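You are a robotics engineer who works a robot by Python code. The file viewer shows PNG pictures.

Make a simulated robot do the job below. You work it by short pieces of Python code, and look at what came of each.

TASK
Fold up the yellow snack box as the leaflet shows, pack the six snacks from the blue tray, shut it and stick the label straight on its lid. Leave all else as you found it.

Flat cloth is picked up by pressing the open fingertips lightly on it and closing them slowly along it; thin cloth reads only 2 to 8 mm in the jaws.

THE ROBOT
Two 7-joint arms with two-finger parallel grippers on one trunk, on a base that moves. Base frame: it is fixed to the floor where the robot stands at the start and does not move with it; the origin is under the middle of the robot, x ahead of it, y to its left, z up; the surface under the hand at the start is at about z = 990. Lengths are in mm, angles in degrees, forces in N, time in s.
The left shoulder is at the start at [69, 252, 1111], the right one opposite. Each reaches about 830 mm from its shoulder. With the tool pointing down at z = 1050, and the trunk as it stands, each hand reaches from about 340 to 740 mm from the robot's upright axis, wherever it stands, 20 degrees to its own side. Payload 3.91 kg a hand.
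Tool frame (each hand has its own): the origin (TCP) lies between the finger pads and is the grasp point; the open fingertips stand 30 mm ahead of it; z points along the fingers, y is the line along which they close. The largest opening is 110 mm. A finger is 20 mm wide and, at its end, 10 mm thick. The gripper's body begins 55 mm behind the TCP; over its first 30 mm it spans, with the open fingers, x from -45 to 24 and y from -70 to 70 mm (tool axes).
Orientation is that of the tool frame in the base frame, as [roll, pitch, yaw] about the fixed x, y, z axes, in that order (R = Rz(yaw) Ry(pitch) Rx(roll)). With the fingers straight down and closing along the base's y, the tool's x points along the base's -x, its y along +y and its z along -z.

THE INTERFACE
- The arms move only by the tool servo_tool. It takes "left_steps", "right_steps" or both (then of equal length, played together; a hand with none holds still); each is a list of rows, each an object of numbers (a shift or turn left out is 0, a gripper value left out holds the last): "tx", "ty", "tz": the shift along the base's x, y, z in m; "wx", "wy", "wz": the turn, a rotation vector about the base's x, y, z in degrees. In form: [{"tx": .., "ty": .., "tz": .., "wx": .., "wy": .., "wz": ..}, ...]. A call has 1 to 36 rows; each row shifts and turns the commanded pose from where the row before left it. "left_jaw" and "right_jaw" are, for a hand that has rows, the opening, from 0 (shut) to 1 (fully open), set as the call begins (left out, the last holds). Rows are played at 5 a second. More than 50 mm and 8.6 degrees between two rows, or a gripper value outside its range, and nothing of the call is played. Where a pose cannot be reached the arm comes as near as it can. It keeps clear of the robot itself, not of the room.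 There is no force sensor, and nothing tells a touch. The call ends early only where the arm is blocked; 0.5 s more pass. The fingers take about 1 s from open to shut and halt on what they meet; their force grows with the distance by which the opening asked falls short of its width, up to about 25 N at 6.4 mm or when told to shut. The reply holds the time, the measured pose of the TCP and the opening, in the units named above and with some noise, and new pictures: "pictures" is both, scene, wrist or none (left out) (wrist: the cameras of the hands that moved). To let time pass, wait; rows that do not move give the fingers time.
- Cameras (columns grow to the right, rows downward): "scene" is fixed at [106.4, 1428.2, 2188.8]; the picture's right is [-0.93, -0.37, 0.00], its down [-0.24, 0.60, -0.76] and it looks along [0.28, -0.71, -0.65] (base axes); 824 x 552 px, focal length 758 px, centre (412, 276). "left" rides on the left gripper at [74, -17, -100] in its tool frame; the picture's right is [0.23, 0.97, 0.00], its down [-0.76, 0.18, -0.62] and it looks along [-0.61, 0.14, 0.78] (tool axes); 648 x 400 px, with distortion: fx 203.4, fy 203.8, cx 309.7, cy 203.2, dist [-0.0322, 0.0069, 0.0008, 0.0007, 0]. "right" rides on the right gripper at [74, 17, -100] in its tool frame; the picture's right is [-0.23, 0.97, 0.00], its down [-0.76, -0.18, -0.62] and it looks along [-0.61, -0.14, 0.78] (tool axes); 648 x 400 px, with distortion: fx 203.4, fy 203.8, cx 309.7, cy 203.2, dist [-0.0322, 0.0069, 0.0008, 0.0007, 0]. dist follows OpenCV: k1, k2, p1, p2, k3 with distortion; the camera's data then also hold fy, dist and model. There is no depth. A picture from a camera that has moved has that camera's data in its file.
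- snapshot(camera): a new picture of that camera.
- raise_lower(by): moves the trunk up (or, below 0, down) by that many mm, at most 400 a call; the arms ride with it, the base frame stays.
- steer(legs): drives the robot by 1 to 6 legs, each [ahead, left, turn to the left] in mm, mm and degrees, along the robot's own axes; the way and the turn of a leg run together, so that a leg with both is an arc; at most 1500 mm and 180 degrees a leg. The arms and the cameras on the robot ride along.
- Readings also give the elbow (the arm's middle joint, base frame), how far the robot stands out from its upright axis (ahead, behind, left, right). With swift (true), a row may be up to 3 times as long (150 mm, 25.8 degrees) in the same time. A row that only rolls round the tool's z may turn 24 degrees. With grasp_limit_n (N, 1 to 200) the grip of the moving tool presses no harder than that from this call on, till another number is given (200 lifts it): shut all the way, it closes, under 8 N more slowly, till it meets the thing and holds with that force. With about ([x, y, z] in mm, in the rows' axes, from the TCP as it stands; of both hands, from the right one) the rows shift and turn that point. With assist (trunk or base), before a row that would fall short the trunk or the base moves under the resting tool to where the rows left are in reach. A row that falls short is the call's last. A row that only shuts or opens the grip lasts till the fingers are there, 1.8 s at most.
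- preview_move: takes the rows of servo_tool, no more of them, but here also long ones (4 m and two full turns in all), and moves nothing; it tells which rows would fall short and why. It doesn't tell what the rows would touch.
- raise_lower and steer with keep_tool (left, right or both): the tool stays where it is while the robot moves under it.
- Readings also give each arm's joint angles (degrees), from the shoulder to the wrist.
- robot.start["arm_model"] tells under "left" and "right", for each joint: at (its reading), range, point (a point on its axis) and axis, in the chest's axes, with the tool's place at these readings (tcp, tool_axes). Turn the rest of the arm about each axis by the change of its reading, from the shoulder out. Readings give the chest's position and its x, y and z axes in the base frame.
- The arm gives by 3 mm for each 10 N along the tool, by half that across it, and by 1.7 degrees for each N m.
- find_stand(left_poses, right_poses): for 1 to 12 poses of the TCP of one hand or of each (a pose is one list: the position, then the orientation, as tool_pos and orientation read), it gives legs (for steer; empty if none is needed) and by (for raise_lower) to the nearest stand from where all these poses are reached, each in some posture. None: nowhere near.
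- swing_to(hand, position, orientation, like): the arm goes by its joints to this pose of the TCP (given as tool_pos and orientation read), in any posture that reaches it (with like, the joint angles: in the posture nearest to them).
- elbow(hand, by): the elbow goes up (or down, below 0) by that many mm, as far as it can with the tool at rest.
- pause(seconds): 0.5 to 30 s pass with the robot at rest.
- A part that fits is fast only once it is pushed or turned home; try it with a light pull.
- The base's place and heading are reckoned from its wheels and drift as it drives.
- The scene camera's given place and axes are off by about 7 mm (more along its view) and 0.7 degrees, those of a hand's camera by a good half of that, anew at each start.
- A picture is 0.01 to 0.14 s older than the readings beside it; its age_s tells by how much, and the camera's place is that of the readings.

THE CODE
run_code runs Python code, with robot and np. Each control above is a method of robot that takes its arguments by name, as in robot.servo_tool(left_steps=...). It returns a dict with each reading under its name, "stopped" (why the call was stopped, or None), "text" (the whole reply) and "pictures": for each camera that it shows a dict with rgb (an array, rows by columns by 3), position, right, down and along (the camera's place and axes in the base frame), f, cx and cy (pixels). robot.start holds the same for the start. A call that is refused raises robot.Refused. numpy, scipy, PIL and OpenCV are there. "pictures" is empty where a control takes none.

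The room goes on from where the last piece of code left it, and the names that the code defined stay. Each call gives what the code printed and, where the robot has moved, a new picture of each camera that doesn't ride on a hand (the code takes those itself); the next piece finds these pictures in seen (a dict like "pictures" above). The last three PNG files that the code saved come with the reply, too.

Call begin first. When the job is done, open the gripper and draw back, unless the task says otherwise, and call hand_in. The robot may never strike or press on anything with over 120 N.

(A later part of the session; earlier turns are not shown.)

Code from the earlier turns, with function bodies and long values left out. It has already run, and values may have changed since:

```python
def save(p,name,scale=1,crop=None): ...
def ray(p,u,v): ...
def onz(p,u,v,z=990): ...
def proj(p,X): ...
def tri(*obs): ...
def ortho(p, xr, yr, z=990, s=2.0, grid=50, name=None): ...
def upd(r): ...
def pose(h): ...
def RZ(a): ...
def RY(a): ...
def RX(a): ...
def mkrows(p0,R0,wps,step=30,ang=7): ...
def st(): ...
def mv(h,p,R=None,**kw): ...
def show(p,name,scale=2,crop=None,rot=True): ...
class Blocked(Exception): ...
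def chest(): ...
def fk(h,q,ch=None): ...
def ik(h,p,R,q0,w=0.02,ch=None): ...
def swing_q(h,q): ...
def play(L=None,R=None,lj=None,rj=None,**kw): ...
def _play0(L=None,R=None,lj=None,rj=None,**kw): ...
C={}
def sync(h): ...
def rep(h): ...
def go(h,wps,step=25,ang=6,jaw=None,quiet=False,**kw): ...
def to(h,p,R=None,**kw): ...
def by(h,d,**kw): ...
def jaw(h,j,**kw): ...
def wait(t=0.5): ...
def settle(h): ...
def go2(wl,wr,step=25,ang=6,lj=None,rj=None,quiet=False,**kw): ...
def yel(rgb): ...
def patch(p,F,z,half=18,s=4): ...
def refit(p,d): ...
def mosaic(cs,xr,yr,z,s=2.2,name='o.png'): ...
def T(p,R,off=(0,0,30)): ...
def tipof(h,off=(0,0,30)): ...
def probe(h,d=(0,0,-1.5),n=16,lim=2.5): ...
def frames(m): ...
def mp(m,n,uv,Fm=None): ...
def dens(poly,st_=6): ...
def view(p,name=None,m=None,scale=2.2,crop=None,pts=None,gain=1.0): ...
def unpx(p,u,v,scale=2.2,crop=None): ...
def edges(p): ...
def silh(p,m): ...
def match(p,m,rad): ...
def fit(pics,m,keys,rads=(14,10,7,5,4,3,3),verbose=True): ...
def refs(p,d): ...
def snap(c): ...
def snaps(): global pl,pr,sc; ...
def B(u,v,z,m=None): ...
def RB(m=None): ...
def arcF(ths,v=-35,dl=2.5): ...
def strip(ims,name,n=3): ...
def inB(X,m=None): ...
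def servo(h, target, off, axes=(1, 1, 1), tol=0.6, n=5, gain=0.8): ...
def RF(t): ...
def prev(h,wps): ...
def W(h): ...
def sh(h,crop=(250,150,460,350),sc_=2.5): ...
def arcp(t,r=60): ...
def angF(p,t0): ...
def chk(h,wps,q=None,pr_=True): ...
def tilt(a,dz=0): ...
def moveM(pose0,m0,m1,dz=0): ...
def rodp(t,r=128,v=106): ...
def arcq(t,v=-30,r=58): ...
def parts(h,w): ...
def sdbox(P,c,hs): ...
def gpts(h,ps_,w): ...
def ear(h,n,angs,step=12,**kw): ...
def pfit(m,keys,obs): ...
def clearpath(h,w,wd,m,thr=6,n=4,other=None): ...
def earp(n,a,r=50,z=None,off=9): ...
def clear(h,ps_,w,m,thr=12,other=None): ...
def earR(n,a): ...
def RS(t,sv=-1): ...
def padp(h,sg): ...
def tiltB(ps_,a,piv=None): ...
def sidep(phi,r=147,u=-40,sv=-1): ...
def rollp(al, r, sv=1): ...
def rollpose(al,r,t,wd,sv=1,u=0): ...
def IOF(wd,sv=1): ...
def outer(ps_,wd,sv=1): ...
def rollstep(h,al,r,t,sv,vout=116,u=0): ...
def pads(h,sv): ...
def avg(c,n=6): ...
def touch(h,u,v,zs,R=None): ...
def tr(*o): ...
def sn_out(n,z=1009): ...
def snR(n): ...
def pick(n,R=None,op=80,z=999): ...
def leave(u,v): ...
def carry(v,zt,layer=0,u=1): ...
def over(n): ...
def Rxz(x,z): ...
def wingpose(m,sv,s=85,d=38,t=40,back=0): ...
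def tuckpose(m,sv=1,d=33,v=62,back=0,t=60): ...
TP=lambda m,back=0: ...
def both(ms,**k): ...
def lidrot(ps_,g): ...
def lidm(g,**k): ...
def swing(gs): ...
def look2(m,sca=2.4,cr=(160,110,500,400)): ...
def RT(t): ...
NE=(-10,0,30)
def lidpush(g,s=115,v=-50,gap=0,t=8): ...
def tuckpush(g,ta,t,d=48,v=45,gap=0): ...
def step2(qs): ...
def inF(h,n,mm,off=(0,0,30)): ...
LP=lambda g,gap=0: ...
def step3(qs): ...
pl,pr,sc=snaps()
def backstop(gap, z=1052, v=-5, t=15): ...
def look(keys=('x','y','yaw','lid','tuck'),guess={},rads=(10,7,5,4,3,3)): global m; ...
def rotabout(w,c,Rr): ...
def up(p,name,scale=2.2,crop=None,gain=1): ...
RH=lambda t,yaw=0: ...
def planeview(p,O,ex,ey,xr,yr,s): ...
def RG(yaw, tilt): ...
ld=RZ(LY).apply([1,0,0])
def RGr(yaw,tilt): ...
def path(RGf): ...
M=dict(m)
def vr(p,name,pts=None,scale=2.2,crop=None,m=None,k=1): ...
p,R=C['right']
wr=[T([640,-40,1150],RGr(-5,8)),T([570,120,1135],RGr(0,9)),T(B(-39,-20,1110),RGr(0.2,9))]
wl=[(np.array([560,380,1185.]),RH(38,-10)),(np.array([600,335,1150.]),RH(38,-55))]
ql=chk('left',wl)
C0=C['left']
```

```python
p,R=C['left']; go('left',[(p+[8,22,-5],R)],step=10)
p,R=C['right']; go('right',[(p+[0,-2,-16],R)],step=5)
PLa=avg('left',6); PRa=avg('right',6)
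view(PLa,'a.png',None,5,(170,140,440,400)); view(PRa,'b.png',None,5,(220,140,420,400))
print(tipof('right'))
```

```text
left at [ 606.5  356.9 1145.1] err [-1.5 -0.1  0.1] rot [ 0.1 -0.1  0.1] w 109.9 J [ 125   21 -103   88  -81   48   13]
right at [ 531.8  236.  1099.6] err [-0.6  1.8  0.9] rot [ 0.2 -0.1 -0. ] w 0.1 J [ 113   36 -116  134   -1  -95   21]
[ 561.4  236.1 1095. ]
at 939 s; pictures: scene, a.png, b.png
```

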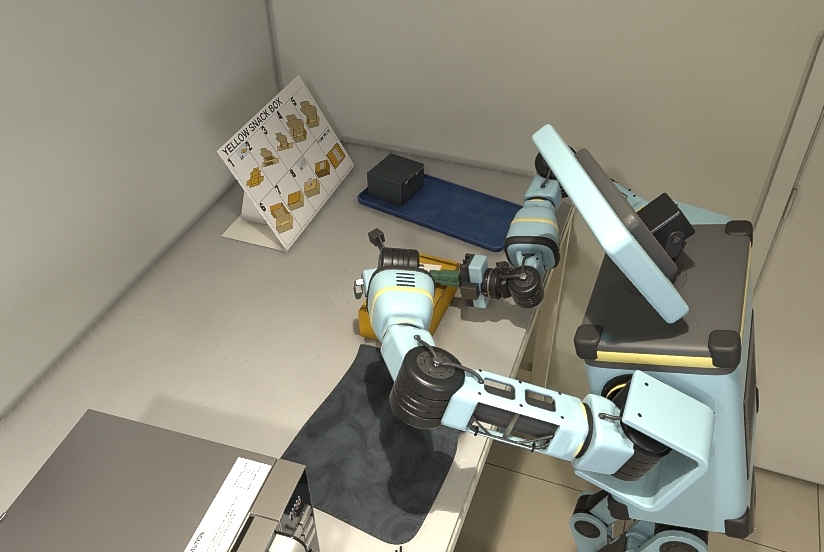

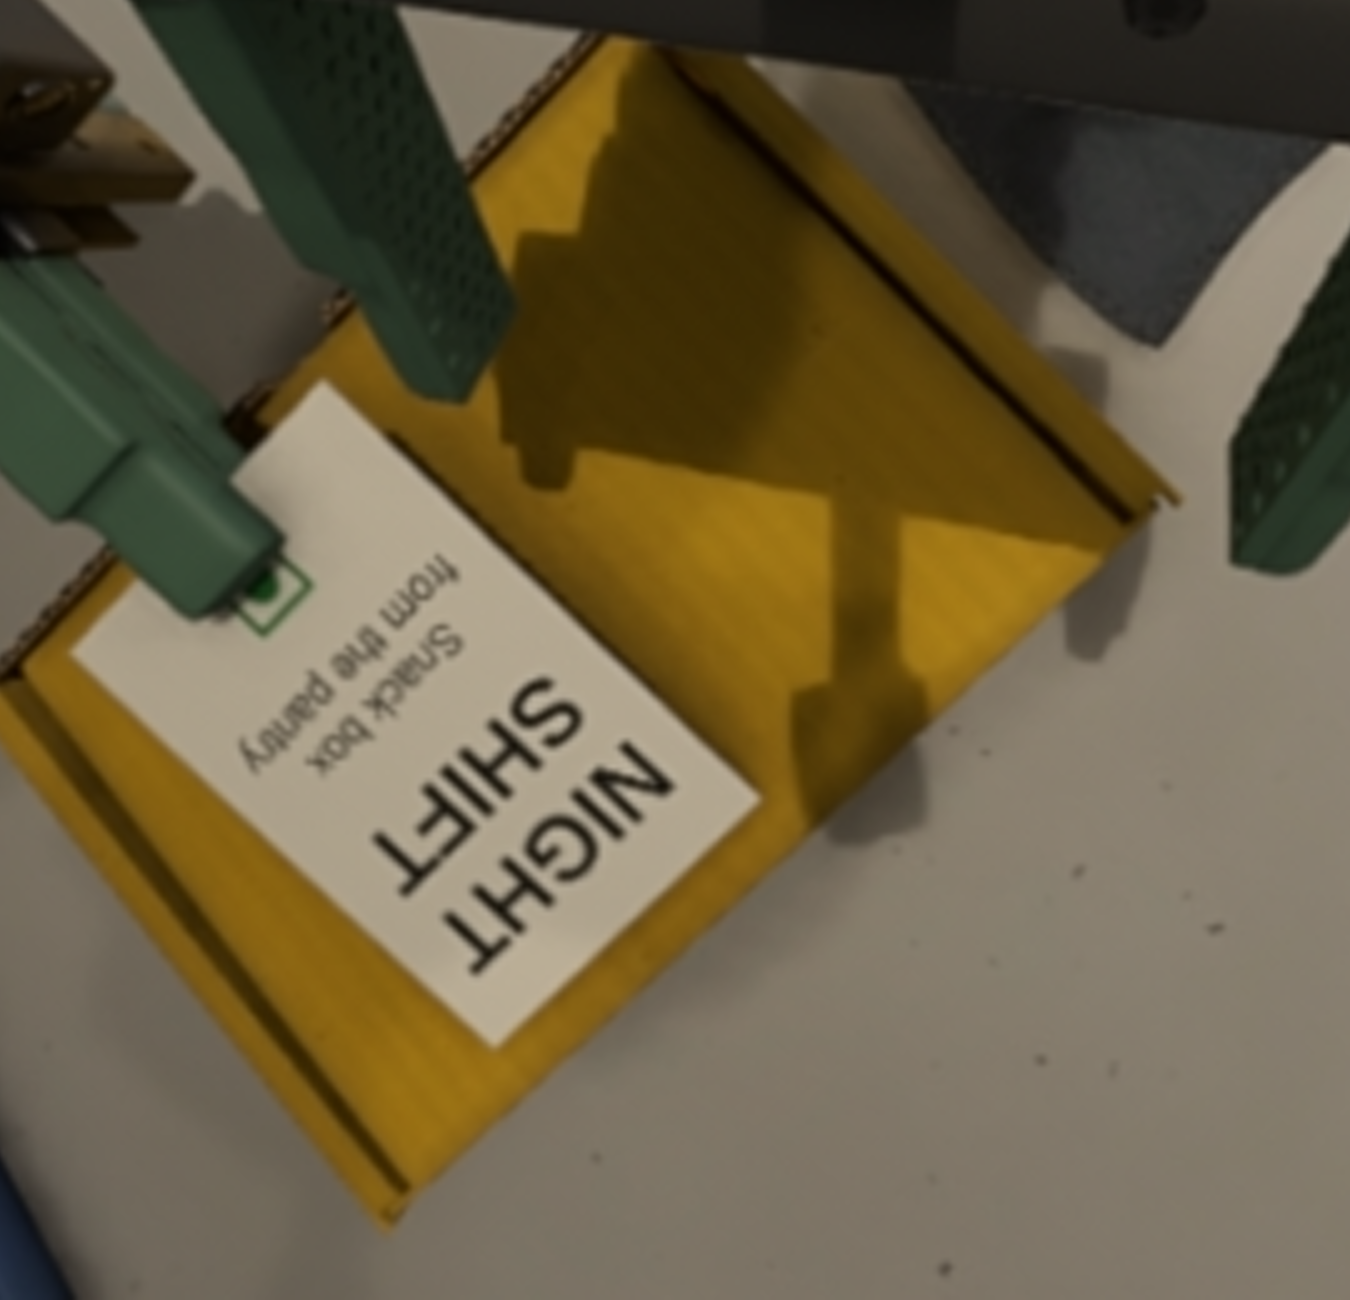

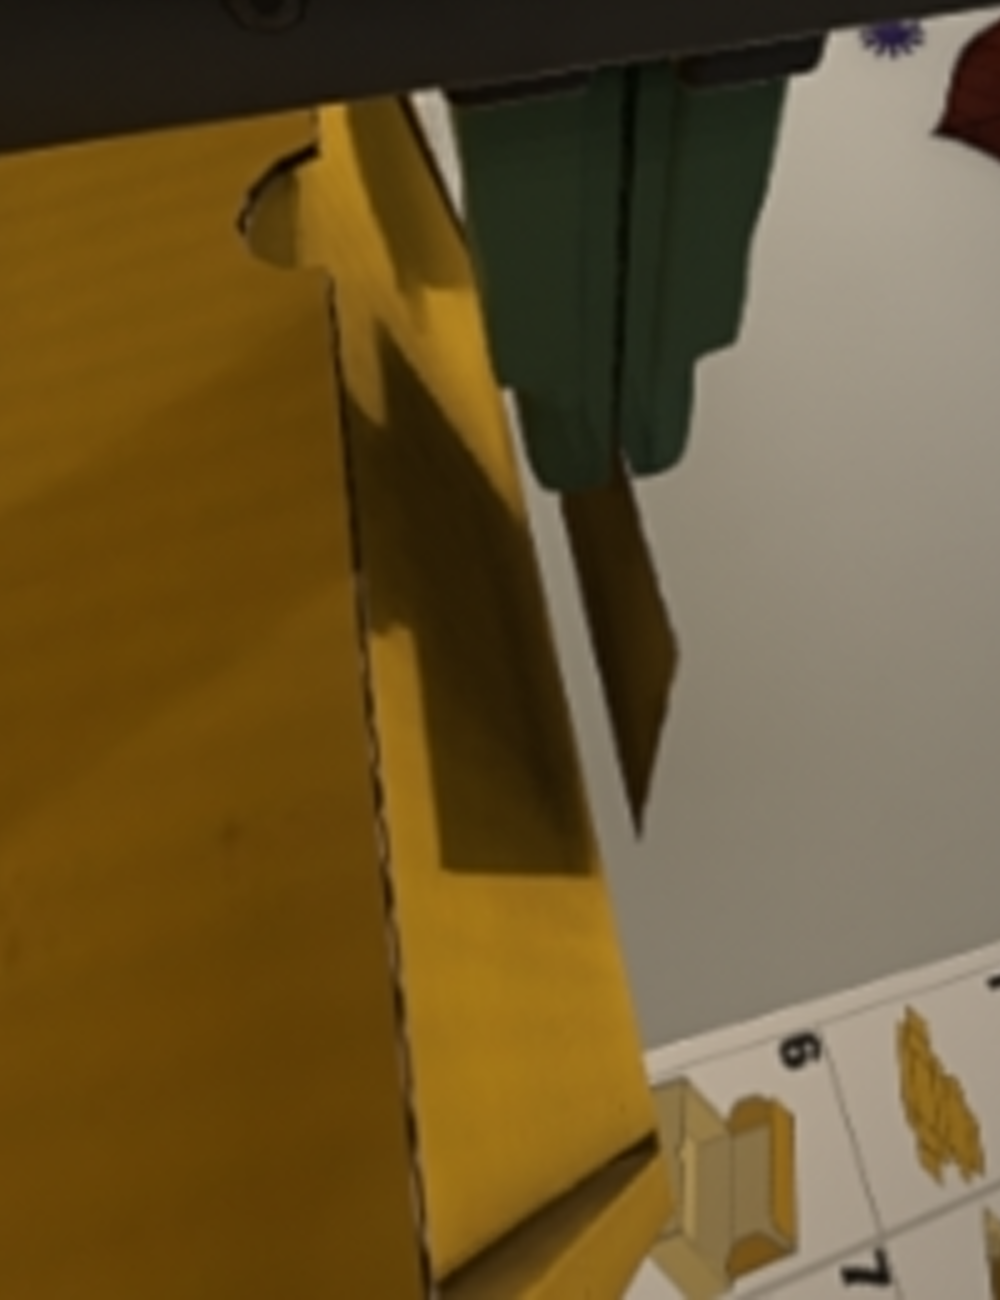

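```python
cl=(170,140,440,400); cr=(220,140,420,400)
UL=lambda u,v,p=None: unpx(p or PLa,u,v,5,cl); UR=lambda u,v: unpx(PRa,u,v,5,cr)
obs=dict(nl=(323,379),nr=(68,653),fr=(495,1051),fl=(764,799))
pt,Rt=PRa['tool']; 
def onplane(p,uv,O,n):
    o,d=ray(p,*uv); return o+d*((O-o)@n)/(d@n)
LT={}
for k,uv in obs.items():
    X=onplane(PLa,UL(*uv),pt,Rt.apply([0,1,0])); LT[k]=X; print(k,X.round(1),'tool',Rt.inv().apply(X-pt).round(1))
X,e=tri((PLa,*UL(495,1051)),(PRa,*UR(639,843))); print('fr tri',X.round(1),np.round(e,1),Rt.inv().apply(X-pt).round(1))
X,e=tri((PLa,*UL(68,653)),(PRa,*UR(679,655))); print('nr tri',X.round(1),np.round(e,1),Rt.inv().apply(X-pt).round(1))
for k,uv in dict(backR=(388,1236),backL=(1186,501),gapbR=(405,1190),gapbL=(1132,520),gapfR=(20,680),gapfL=(660,50),fw1=(0,668),fw2=(595,38),bk1=(520,1105),bk2=(1050,605)).items():
    print(k,onz(PLa,*UL(*uv),1071).round(1))
X,e=tri((PLa,*UL(405,1190)),(PRa,*UR(655,1140))); print('gapbR tri',X.round(1),np.round(e,1))
X,e=tri((PLa,*UL(10,680)),(PRa,*UR(436,1285))); print('gapfR tri',X.round(1),np.round(e,1))
ortho(PLa,(500,700),(120,390),1070,5,10,'a.png');
```

```text
nl [ 546.4  270.4 1097.4] tool [-34.4  -0.   14.9]
nr [ 546.9  193.8 1097.1] tool [42.3 -0.  15.1]
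fr [ 660.5  193.6 1079.3] tool [ 42.9   0.  130.1]
fl [ 659.6  271.2 1079.7] tool [-34.7  -0.  129.5]
fr tri [ 659.7  196.9 1080.7] [1.5 1.5] [ 39.6  -1.3 129.1]
nr tri [ 547.2  196.6 1097.6] [1.7 1.7] [39.5 -0.5 15.3]
backR [ 675.7  138.8 1071. ]
backL [ 674.3  368.  1071. ]
gapbR [ 671.  149. 1071.]
gapbL [ 670.1  358.2 1071. ]
gapfR [ 532.1  154.  1071. ]
gapfL [ 538.7  356.3 1071. ]
fw1 [ 526.7  151.9 1071. ]
fw2 [ 526.9  348.4 1071. ]
bk1 [ 673.8  182.4 1071. ]
bk2 [ 671.3  335.5 1071. ]
gapbR tri [ 670.8  150.7 1070.5] [1.5 1.5]
gapfR tri [ 529.6  152.4 1068.5] [2.1 2.1]
at 939 s; pictures: a.png
```

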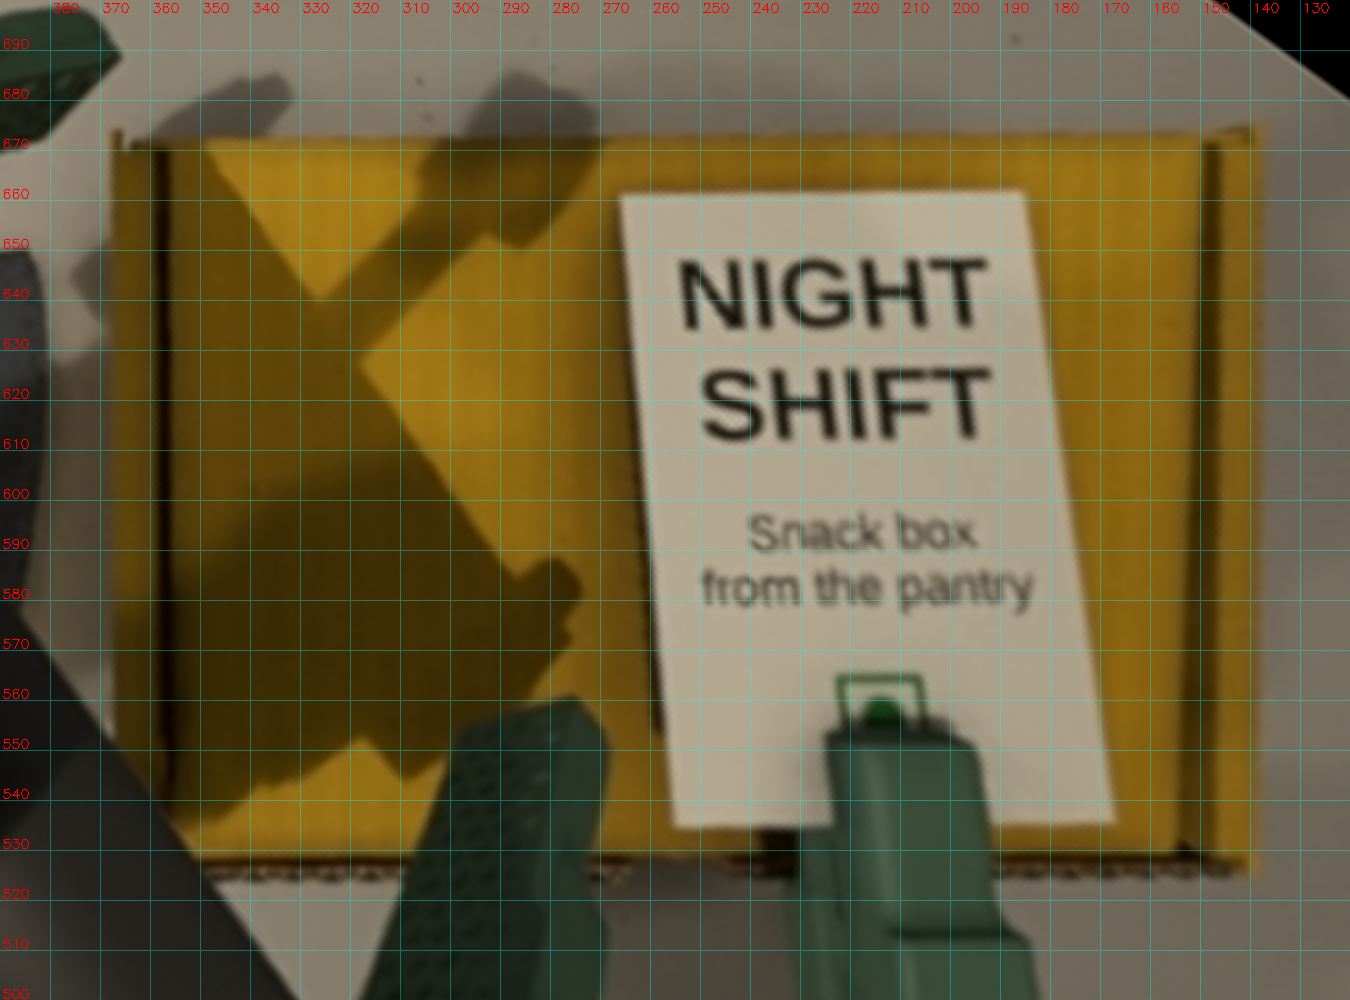

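```python
LTt={k:Rt.inv().apply(X-pt) for k,X in LT.items()}
FE=(LTt['fr']+LTt['fl'])/2
Rn=RGr(0.25,10)
tgt=np.array([657.7,233.5,1072.5])
def servo_pt(h,off,tgt,R,n=2):
    go(h,[T(tgt,R,off)],step=3,quiet=True)
    for _ in range(n):
        e=tipof(h,off)-tgt
        if np.abs(e).max()<0.7: break
        p,_R=C[h]; go(h,[(p-0.8*e,R)],step=3,quiet=True)
    print(h,tipof(h,off).round(1),pose(h)[1].as_euler('xyz',degrees=True).round(1))
servo_pt('right',FE,tgt,Rn)
PLa=avg('left',4); PRa=avg('right',4)
view(PLa,'a.png',None,5,cl); view(PRa,'b.png',None,5,cr); ortho(PLa,(500,700),(120,390),1070,5,10,'c.png');
```

```text
right [ 656.8  233.5 1071.5] [-99.8  -0.1 -89.8]
at 940 s; pictures: scene, a.png, b.png, c.png
```

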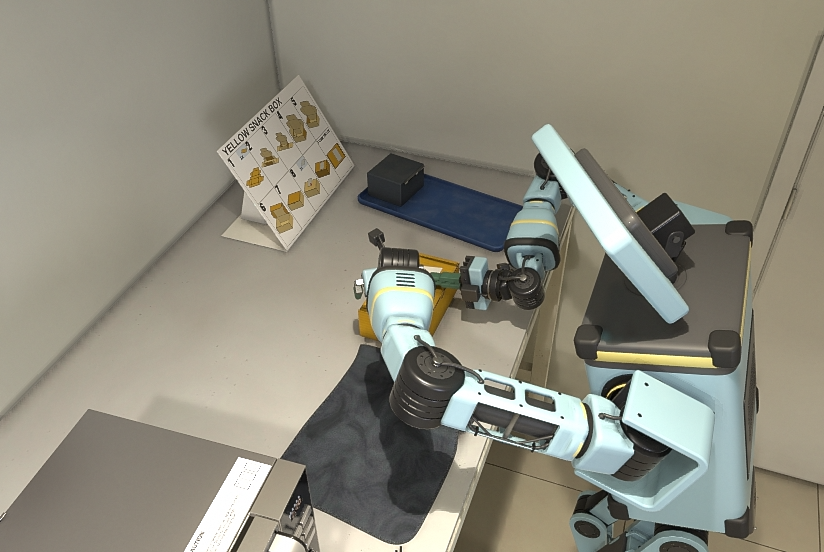

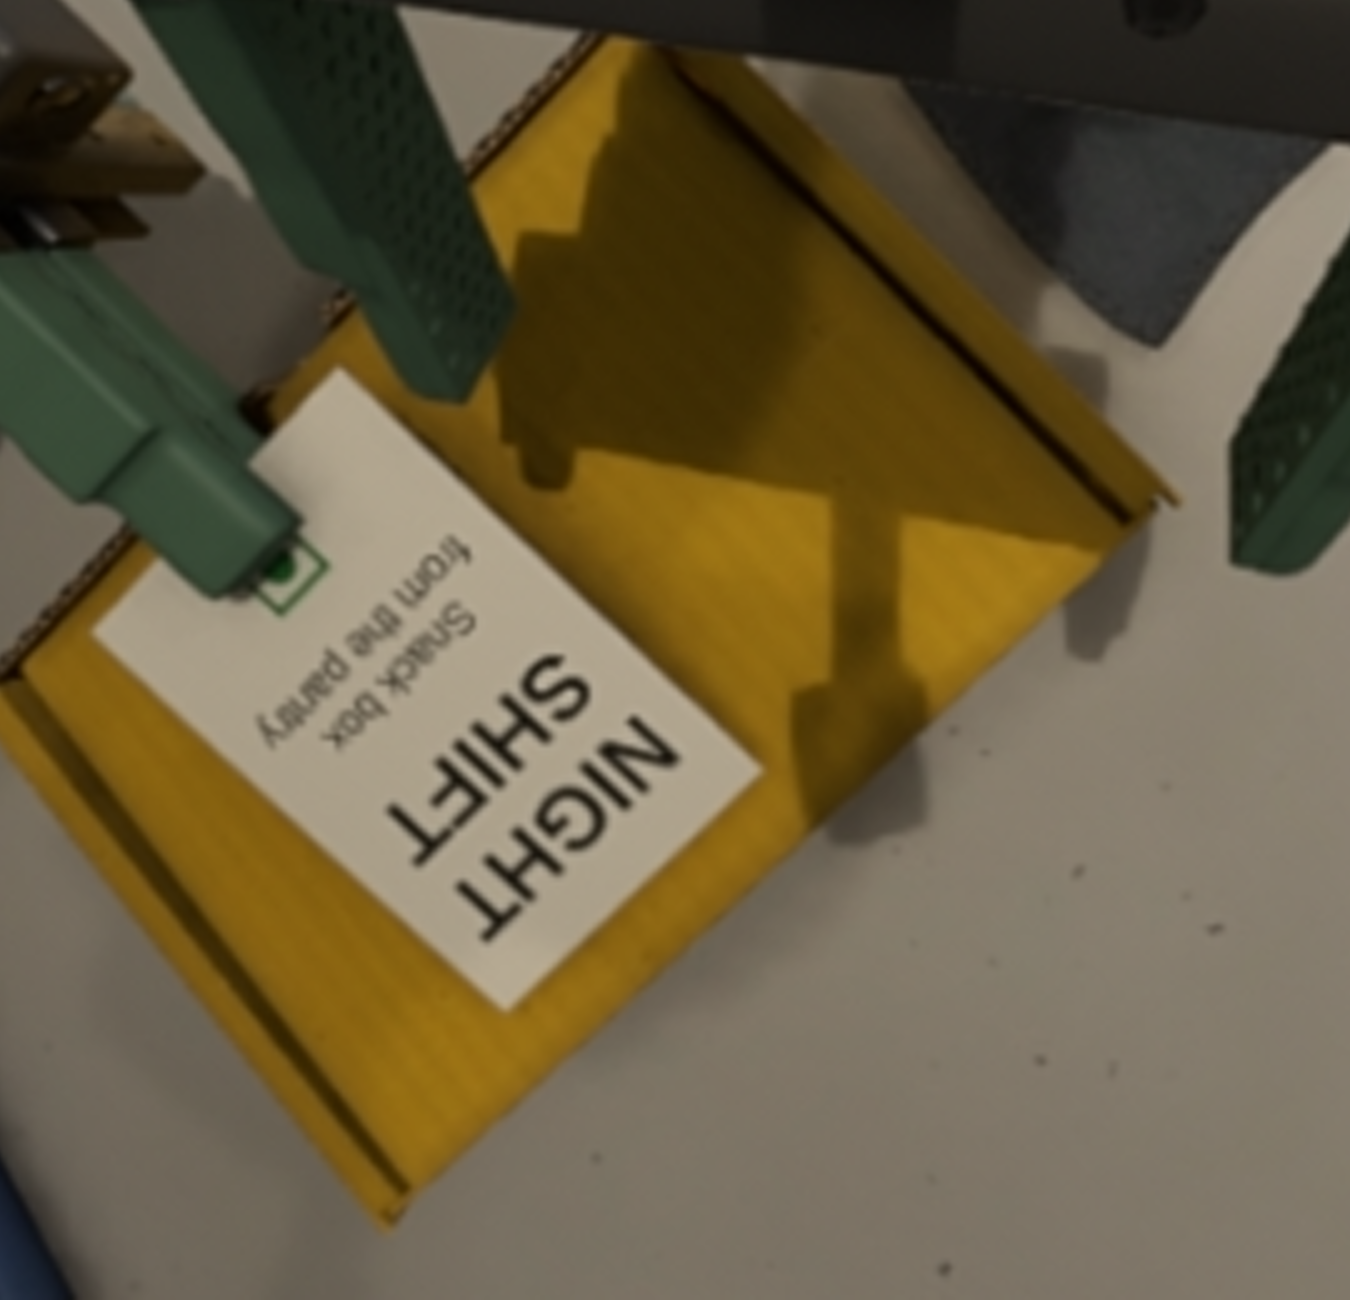

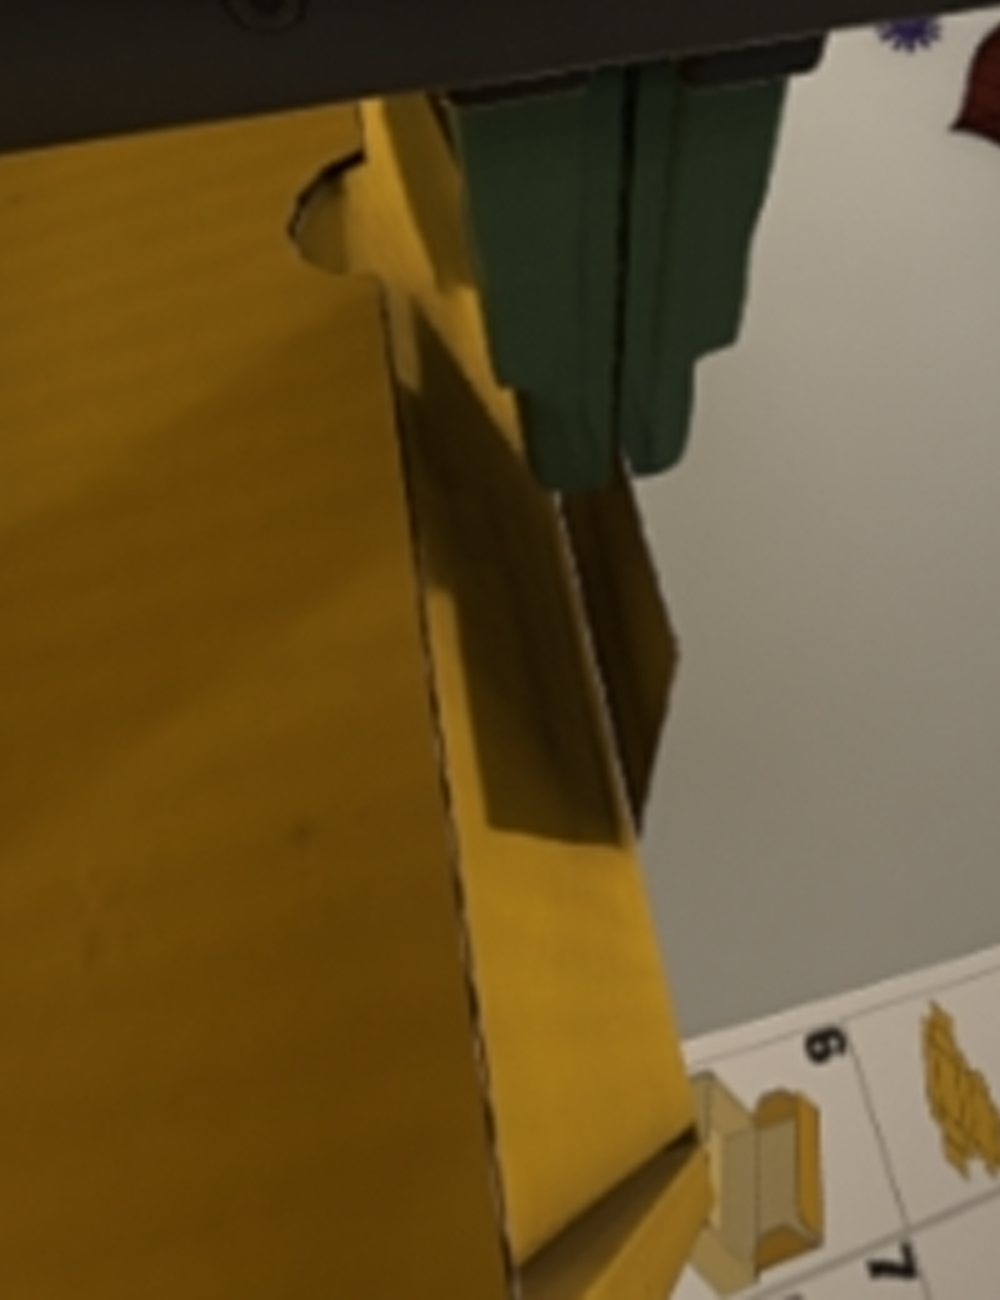

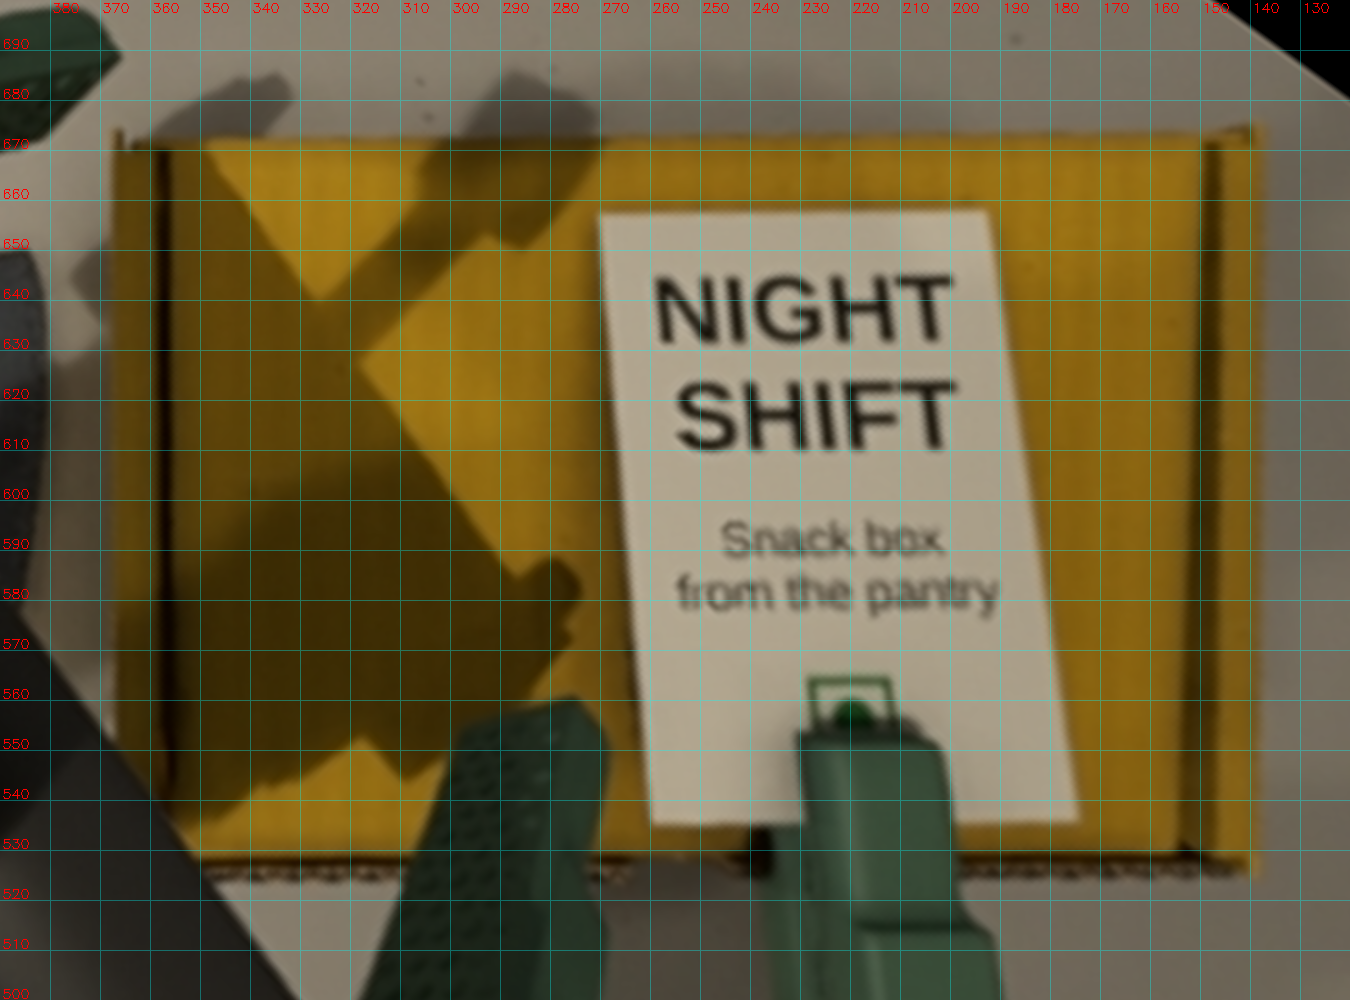

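```python
p,R=C['right']; go('right',[(p+[0.5,0,-3],R)],step=2); print(tipof('right',FE).round(1),tipof('right').round(1))
PLa=avg('left',4); PRa=avg('right',4)
view(PRa,'b.png',None,5,cr); ortho(PLa,(500,700),(120,390),1070,5,10,'c.png');
```

```text
right at [ 531.3  238.2 1091.7] err [0.2 2.5 1. ] rot [-0.1 -0.3 -0. ] w 0.1 J [ 112   36 -116  134   -1  -95   21]
[ 659.3  234.5 1069.8] [ 560.9  238.3 1086.6]
at 941 s; pictures: scene, b.png, c.png
```

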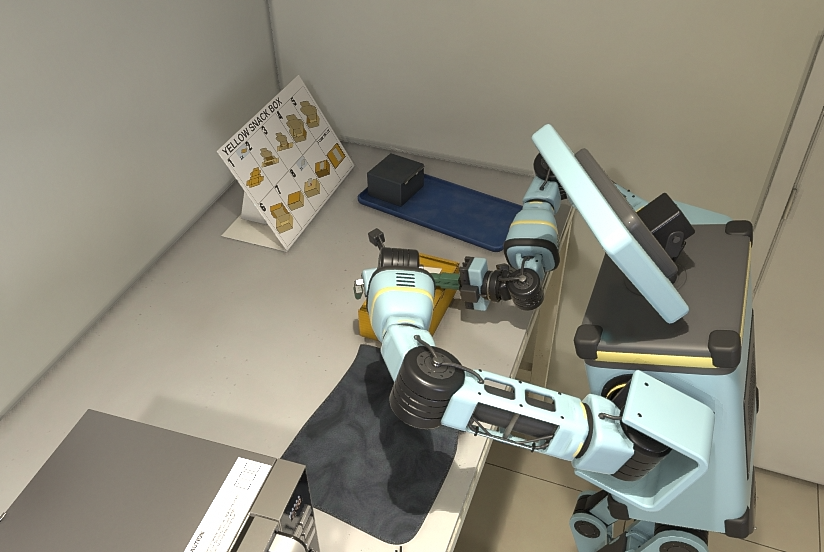

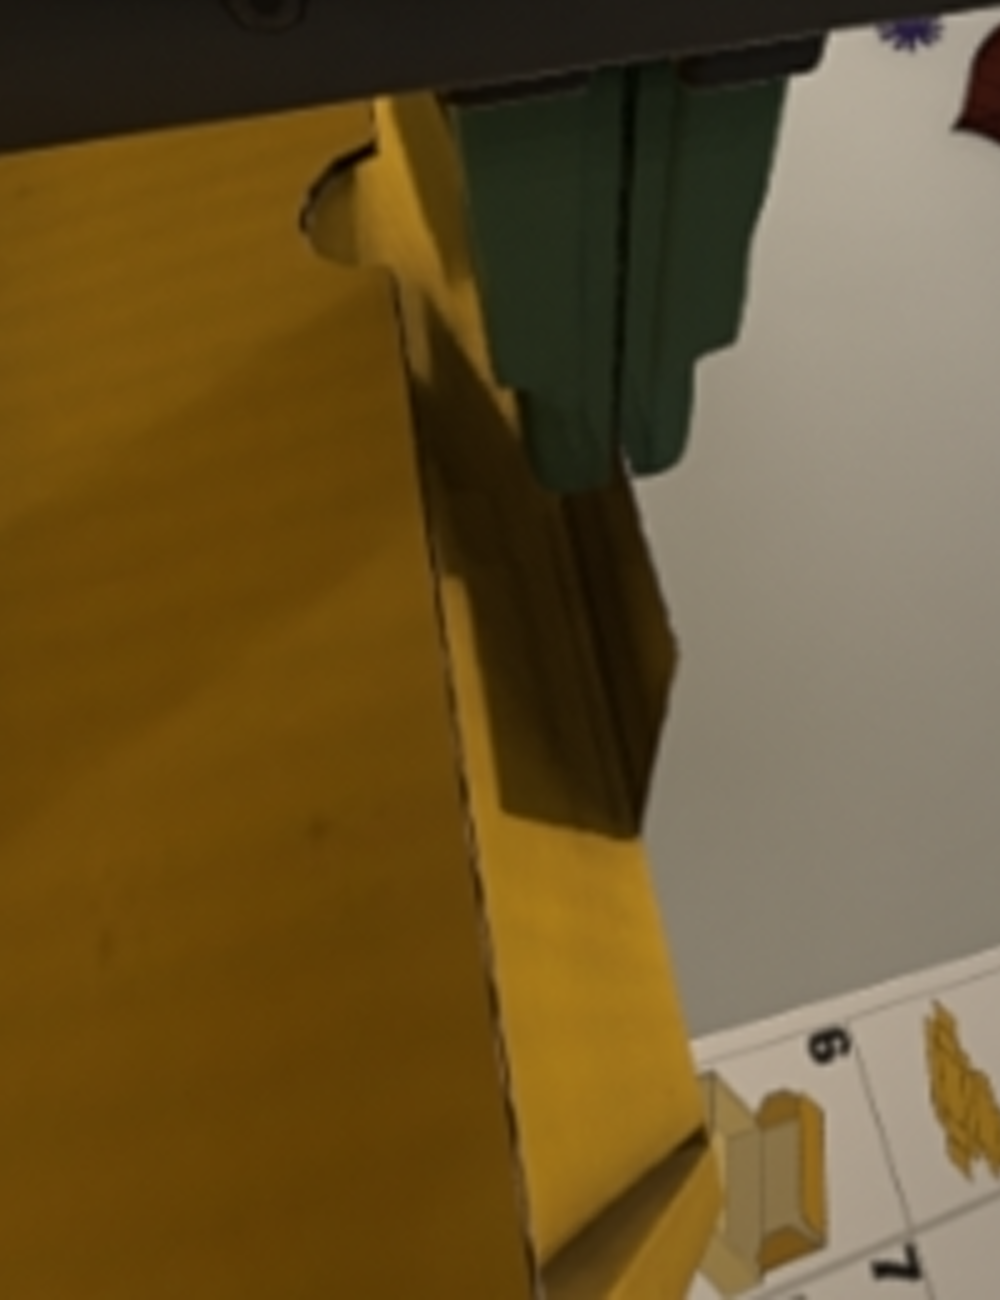

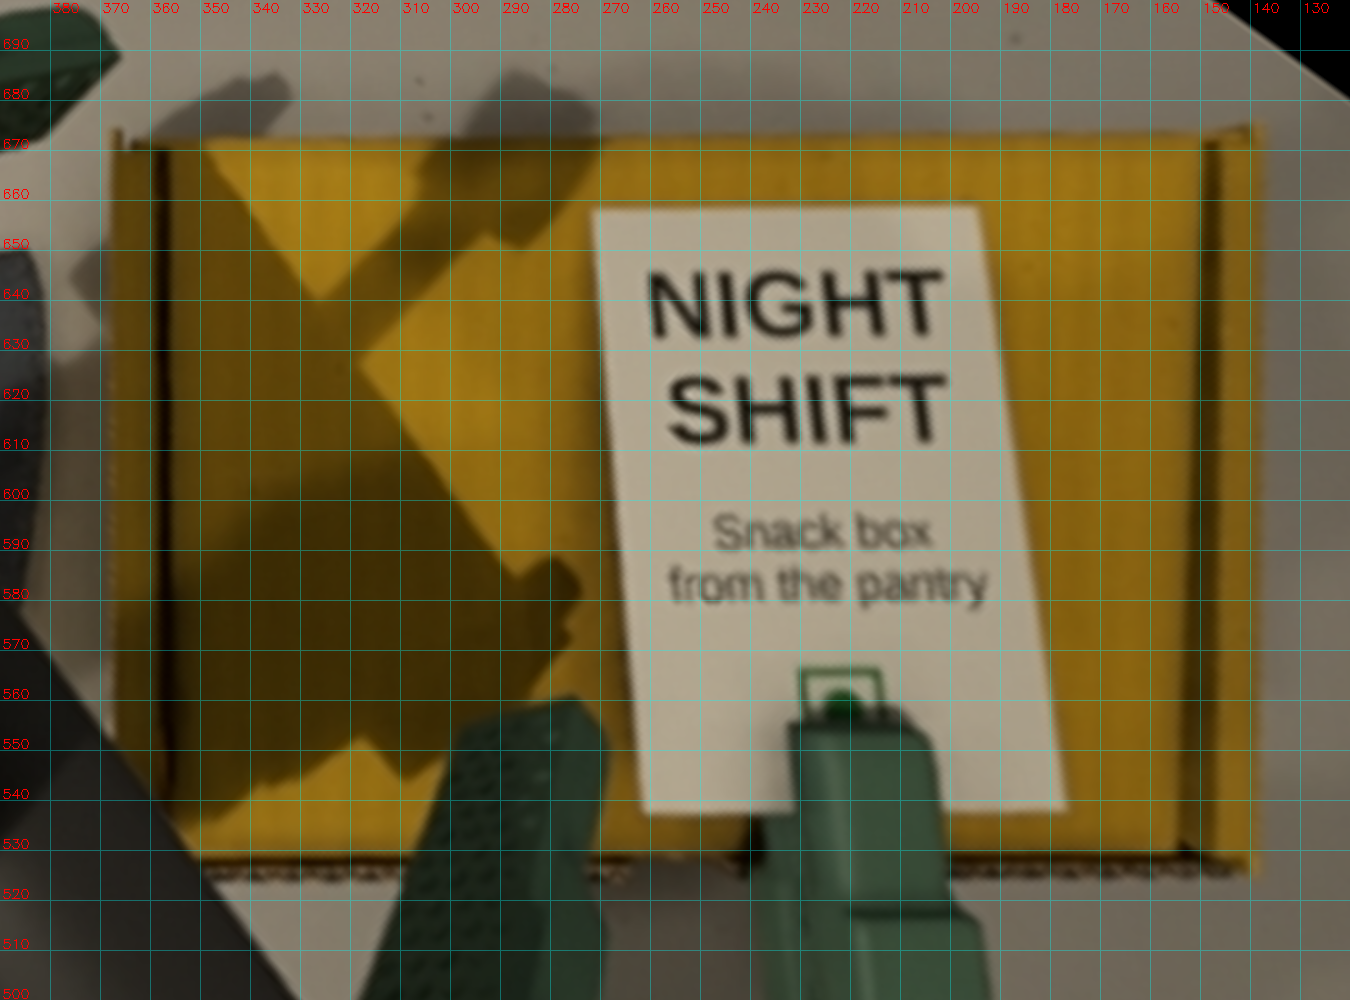

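```python
RP=RH(28,-45)
wl=[(C['left'][0]+[10,-30,5],RH(33,-50)),T([652,236,1092],RP,NE)]
chk('left',wl)
go('left',wl[:1],step=12,jaw=0.0); go('left',wl[1:],step=12)
servo_pt('left',NE,np.array([652,235,1079.]),RP)
print(tipof('right',FE).round(1))
PLa=avg('left',2); PRa=avg('right',2)
view(PLa,'a.png'); view(PRa,'b.png',None,5,cr);
```

```text
[ 126   13 -103   79  -79   54   17] err 0.0 elbow [ 391.  669. 1324.] wrist [ 551.  406. 1309.]
[ 121   -9 -103   49  -75   61   13] err 0.0 elbow [ 392.  544. 1292.] wrist [ 585.  303. 1291.]
left at [ 619.   325.5 1150.5] err [ 1.  -1.5  0.5] rot [0.3 0.  0.4] w 0.1 J [ 126   12 -103   79  -79   54   17]
left at [ 649.7  239.6 1123.1] err [ 1.4 -0.1 -0.1] rot [ 0.1 -0.1  0.2] w 0.1 J [ 120  -10 -103   48  -76   61   13]
left [ 652.2  233.4 1079.5] [-179.7  -28.   -44.9]
[ 658.8  234.9 1069.3]
at 947 s; pictures: scene, a.png, b.png
```

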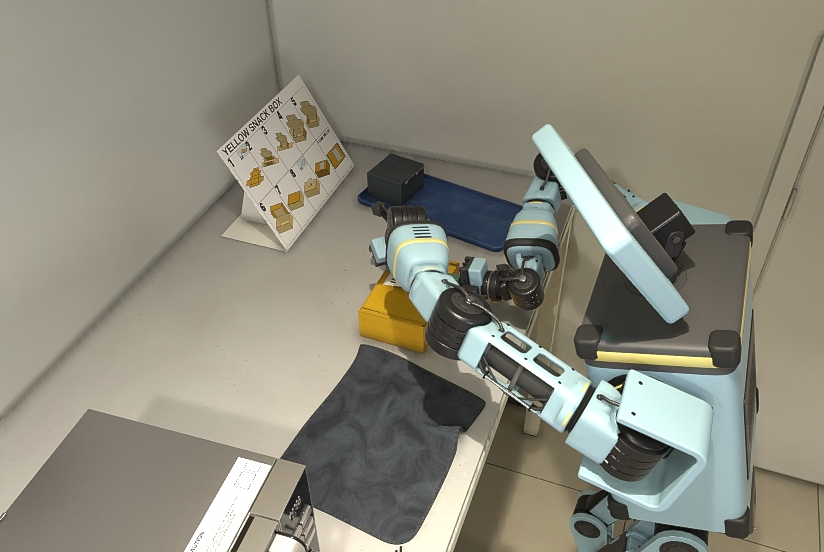

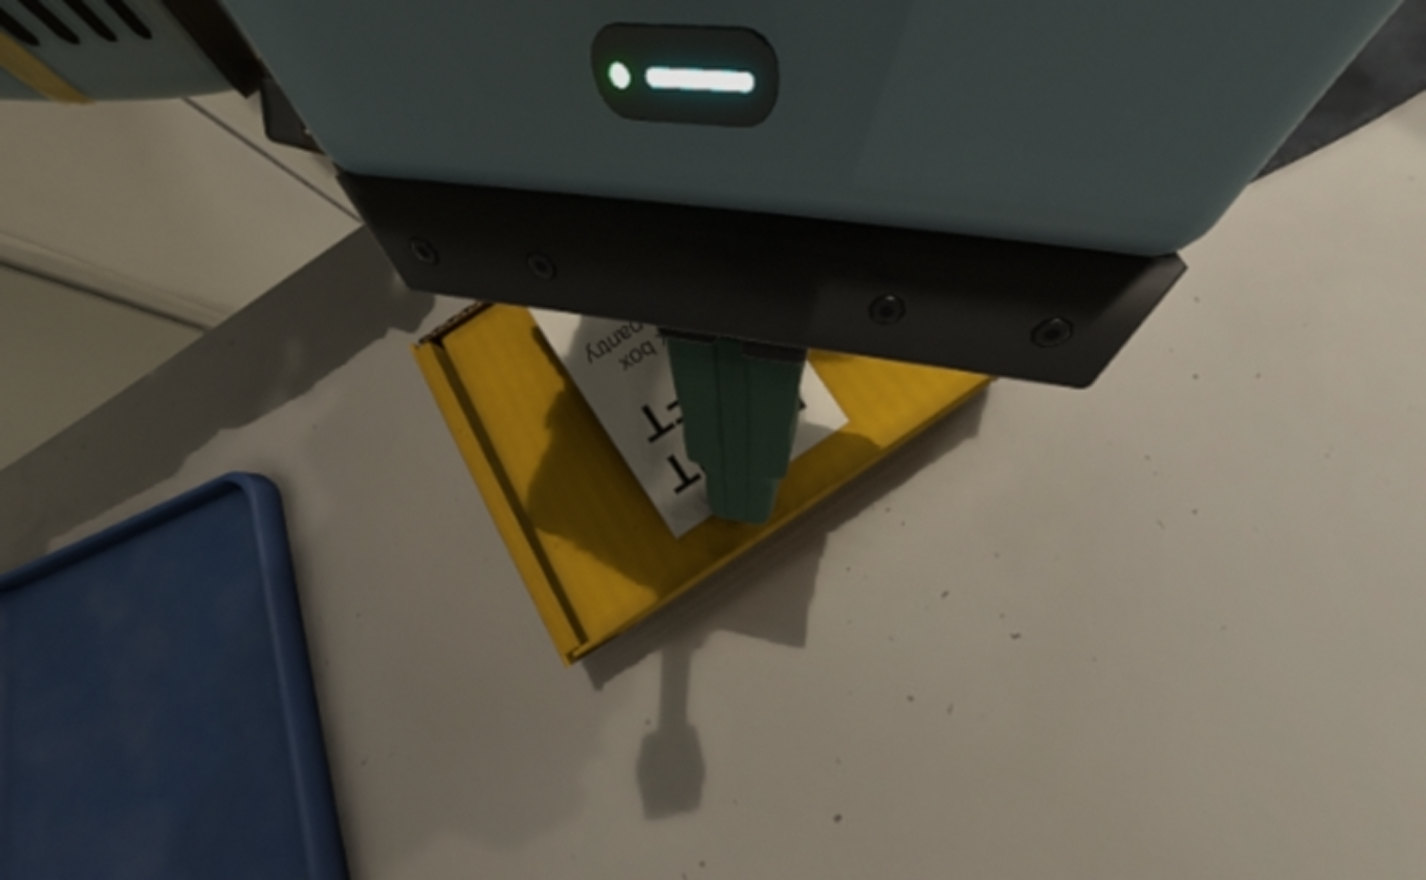

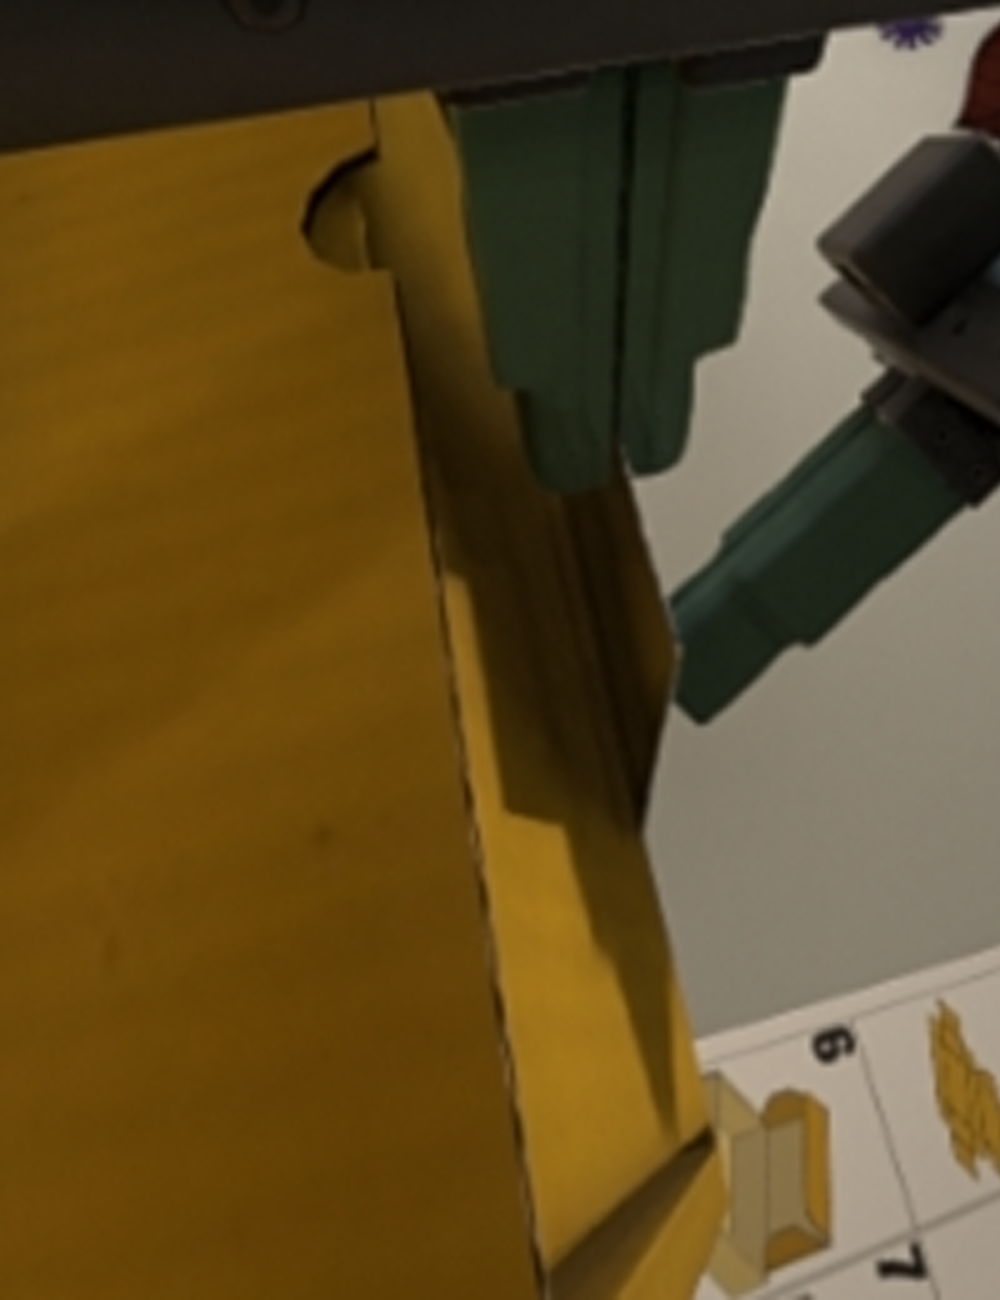

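```python
def ctip(h,off): p,R=C[h]; return p+R.apply(off)
for dz in (4,3,2,2,2,2):
    p,R=C['left']; go('left',[(p-[0,0,dz],R)],step=3,quiet=True)
    a=tipof('left',NE); c=ctip('left',NE); print(a.round(1),(a-c).round(1),tipof('right',FE).round(1))
    if a[2]-c[2]>2.6: break
PLa=avg('left',2); PRa=avg('right',2)
view(PLa,'a.png',None,5,(170,120,470,330)); view(PRa,'b.png',None,5,cr);
```

```text
[ 652.   234.3 1074.6] [ 0.5 -1.1 -0.8] [ 658.8  234.9 1069.4]
[ 652.1  233.9 1071.9] [ 0.5 -1.5 -0.5] [ 658.8  234.9 1069.4]
[ 652.1  233.9 1071.8] [ 0.5 -1.5  1.4] [ 658.8  234.9 1069.4]
[ 652.2  233.8 1071.6] [ 0.6 -1.6  3.2] [ 658.8  234.9 1069.2]
at 949 s; pictures: scene, a.png, b.png
```

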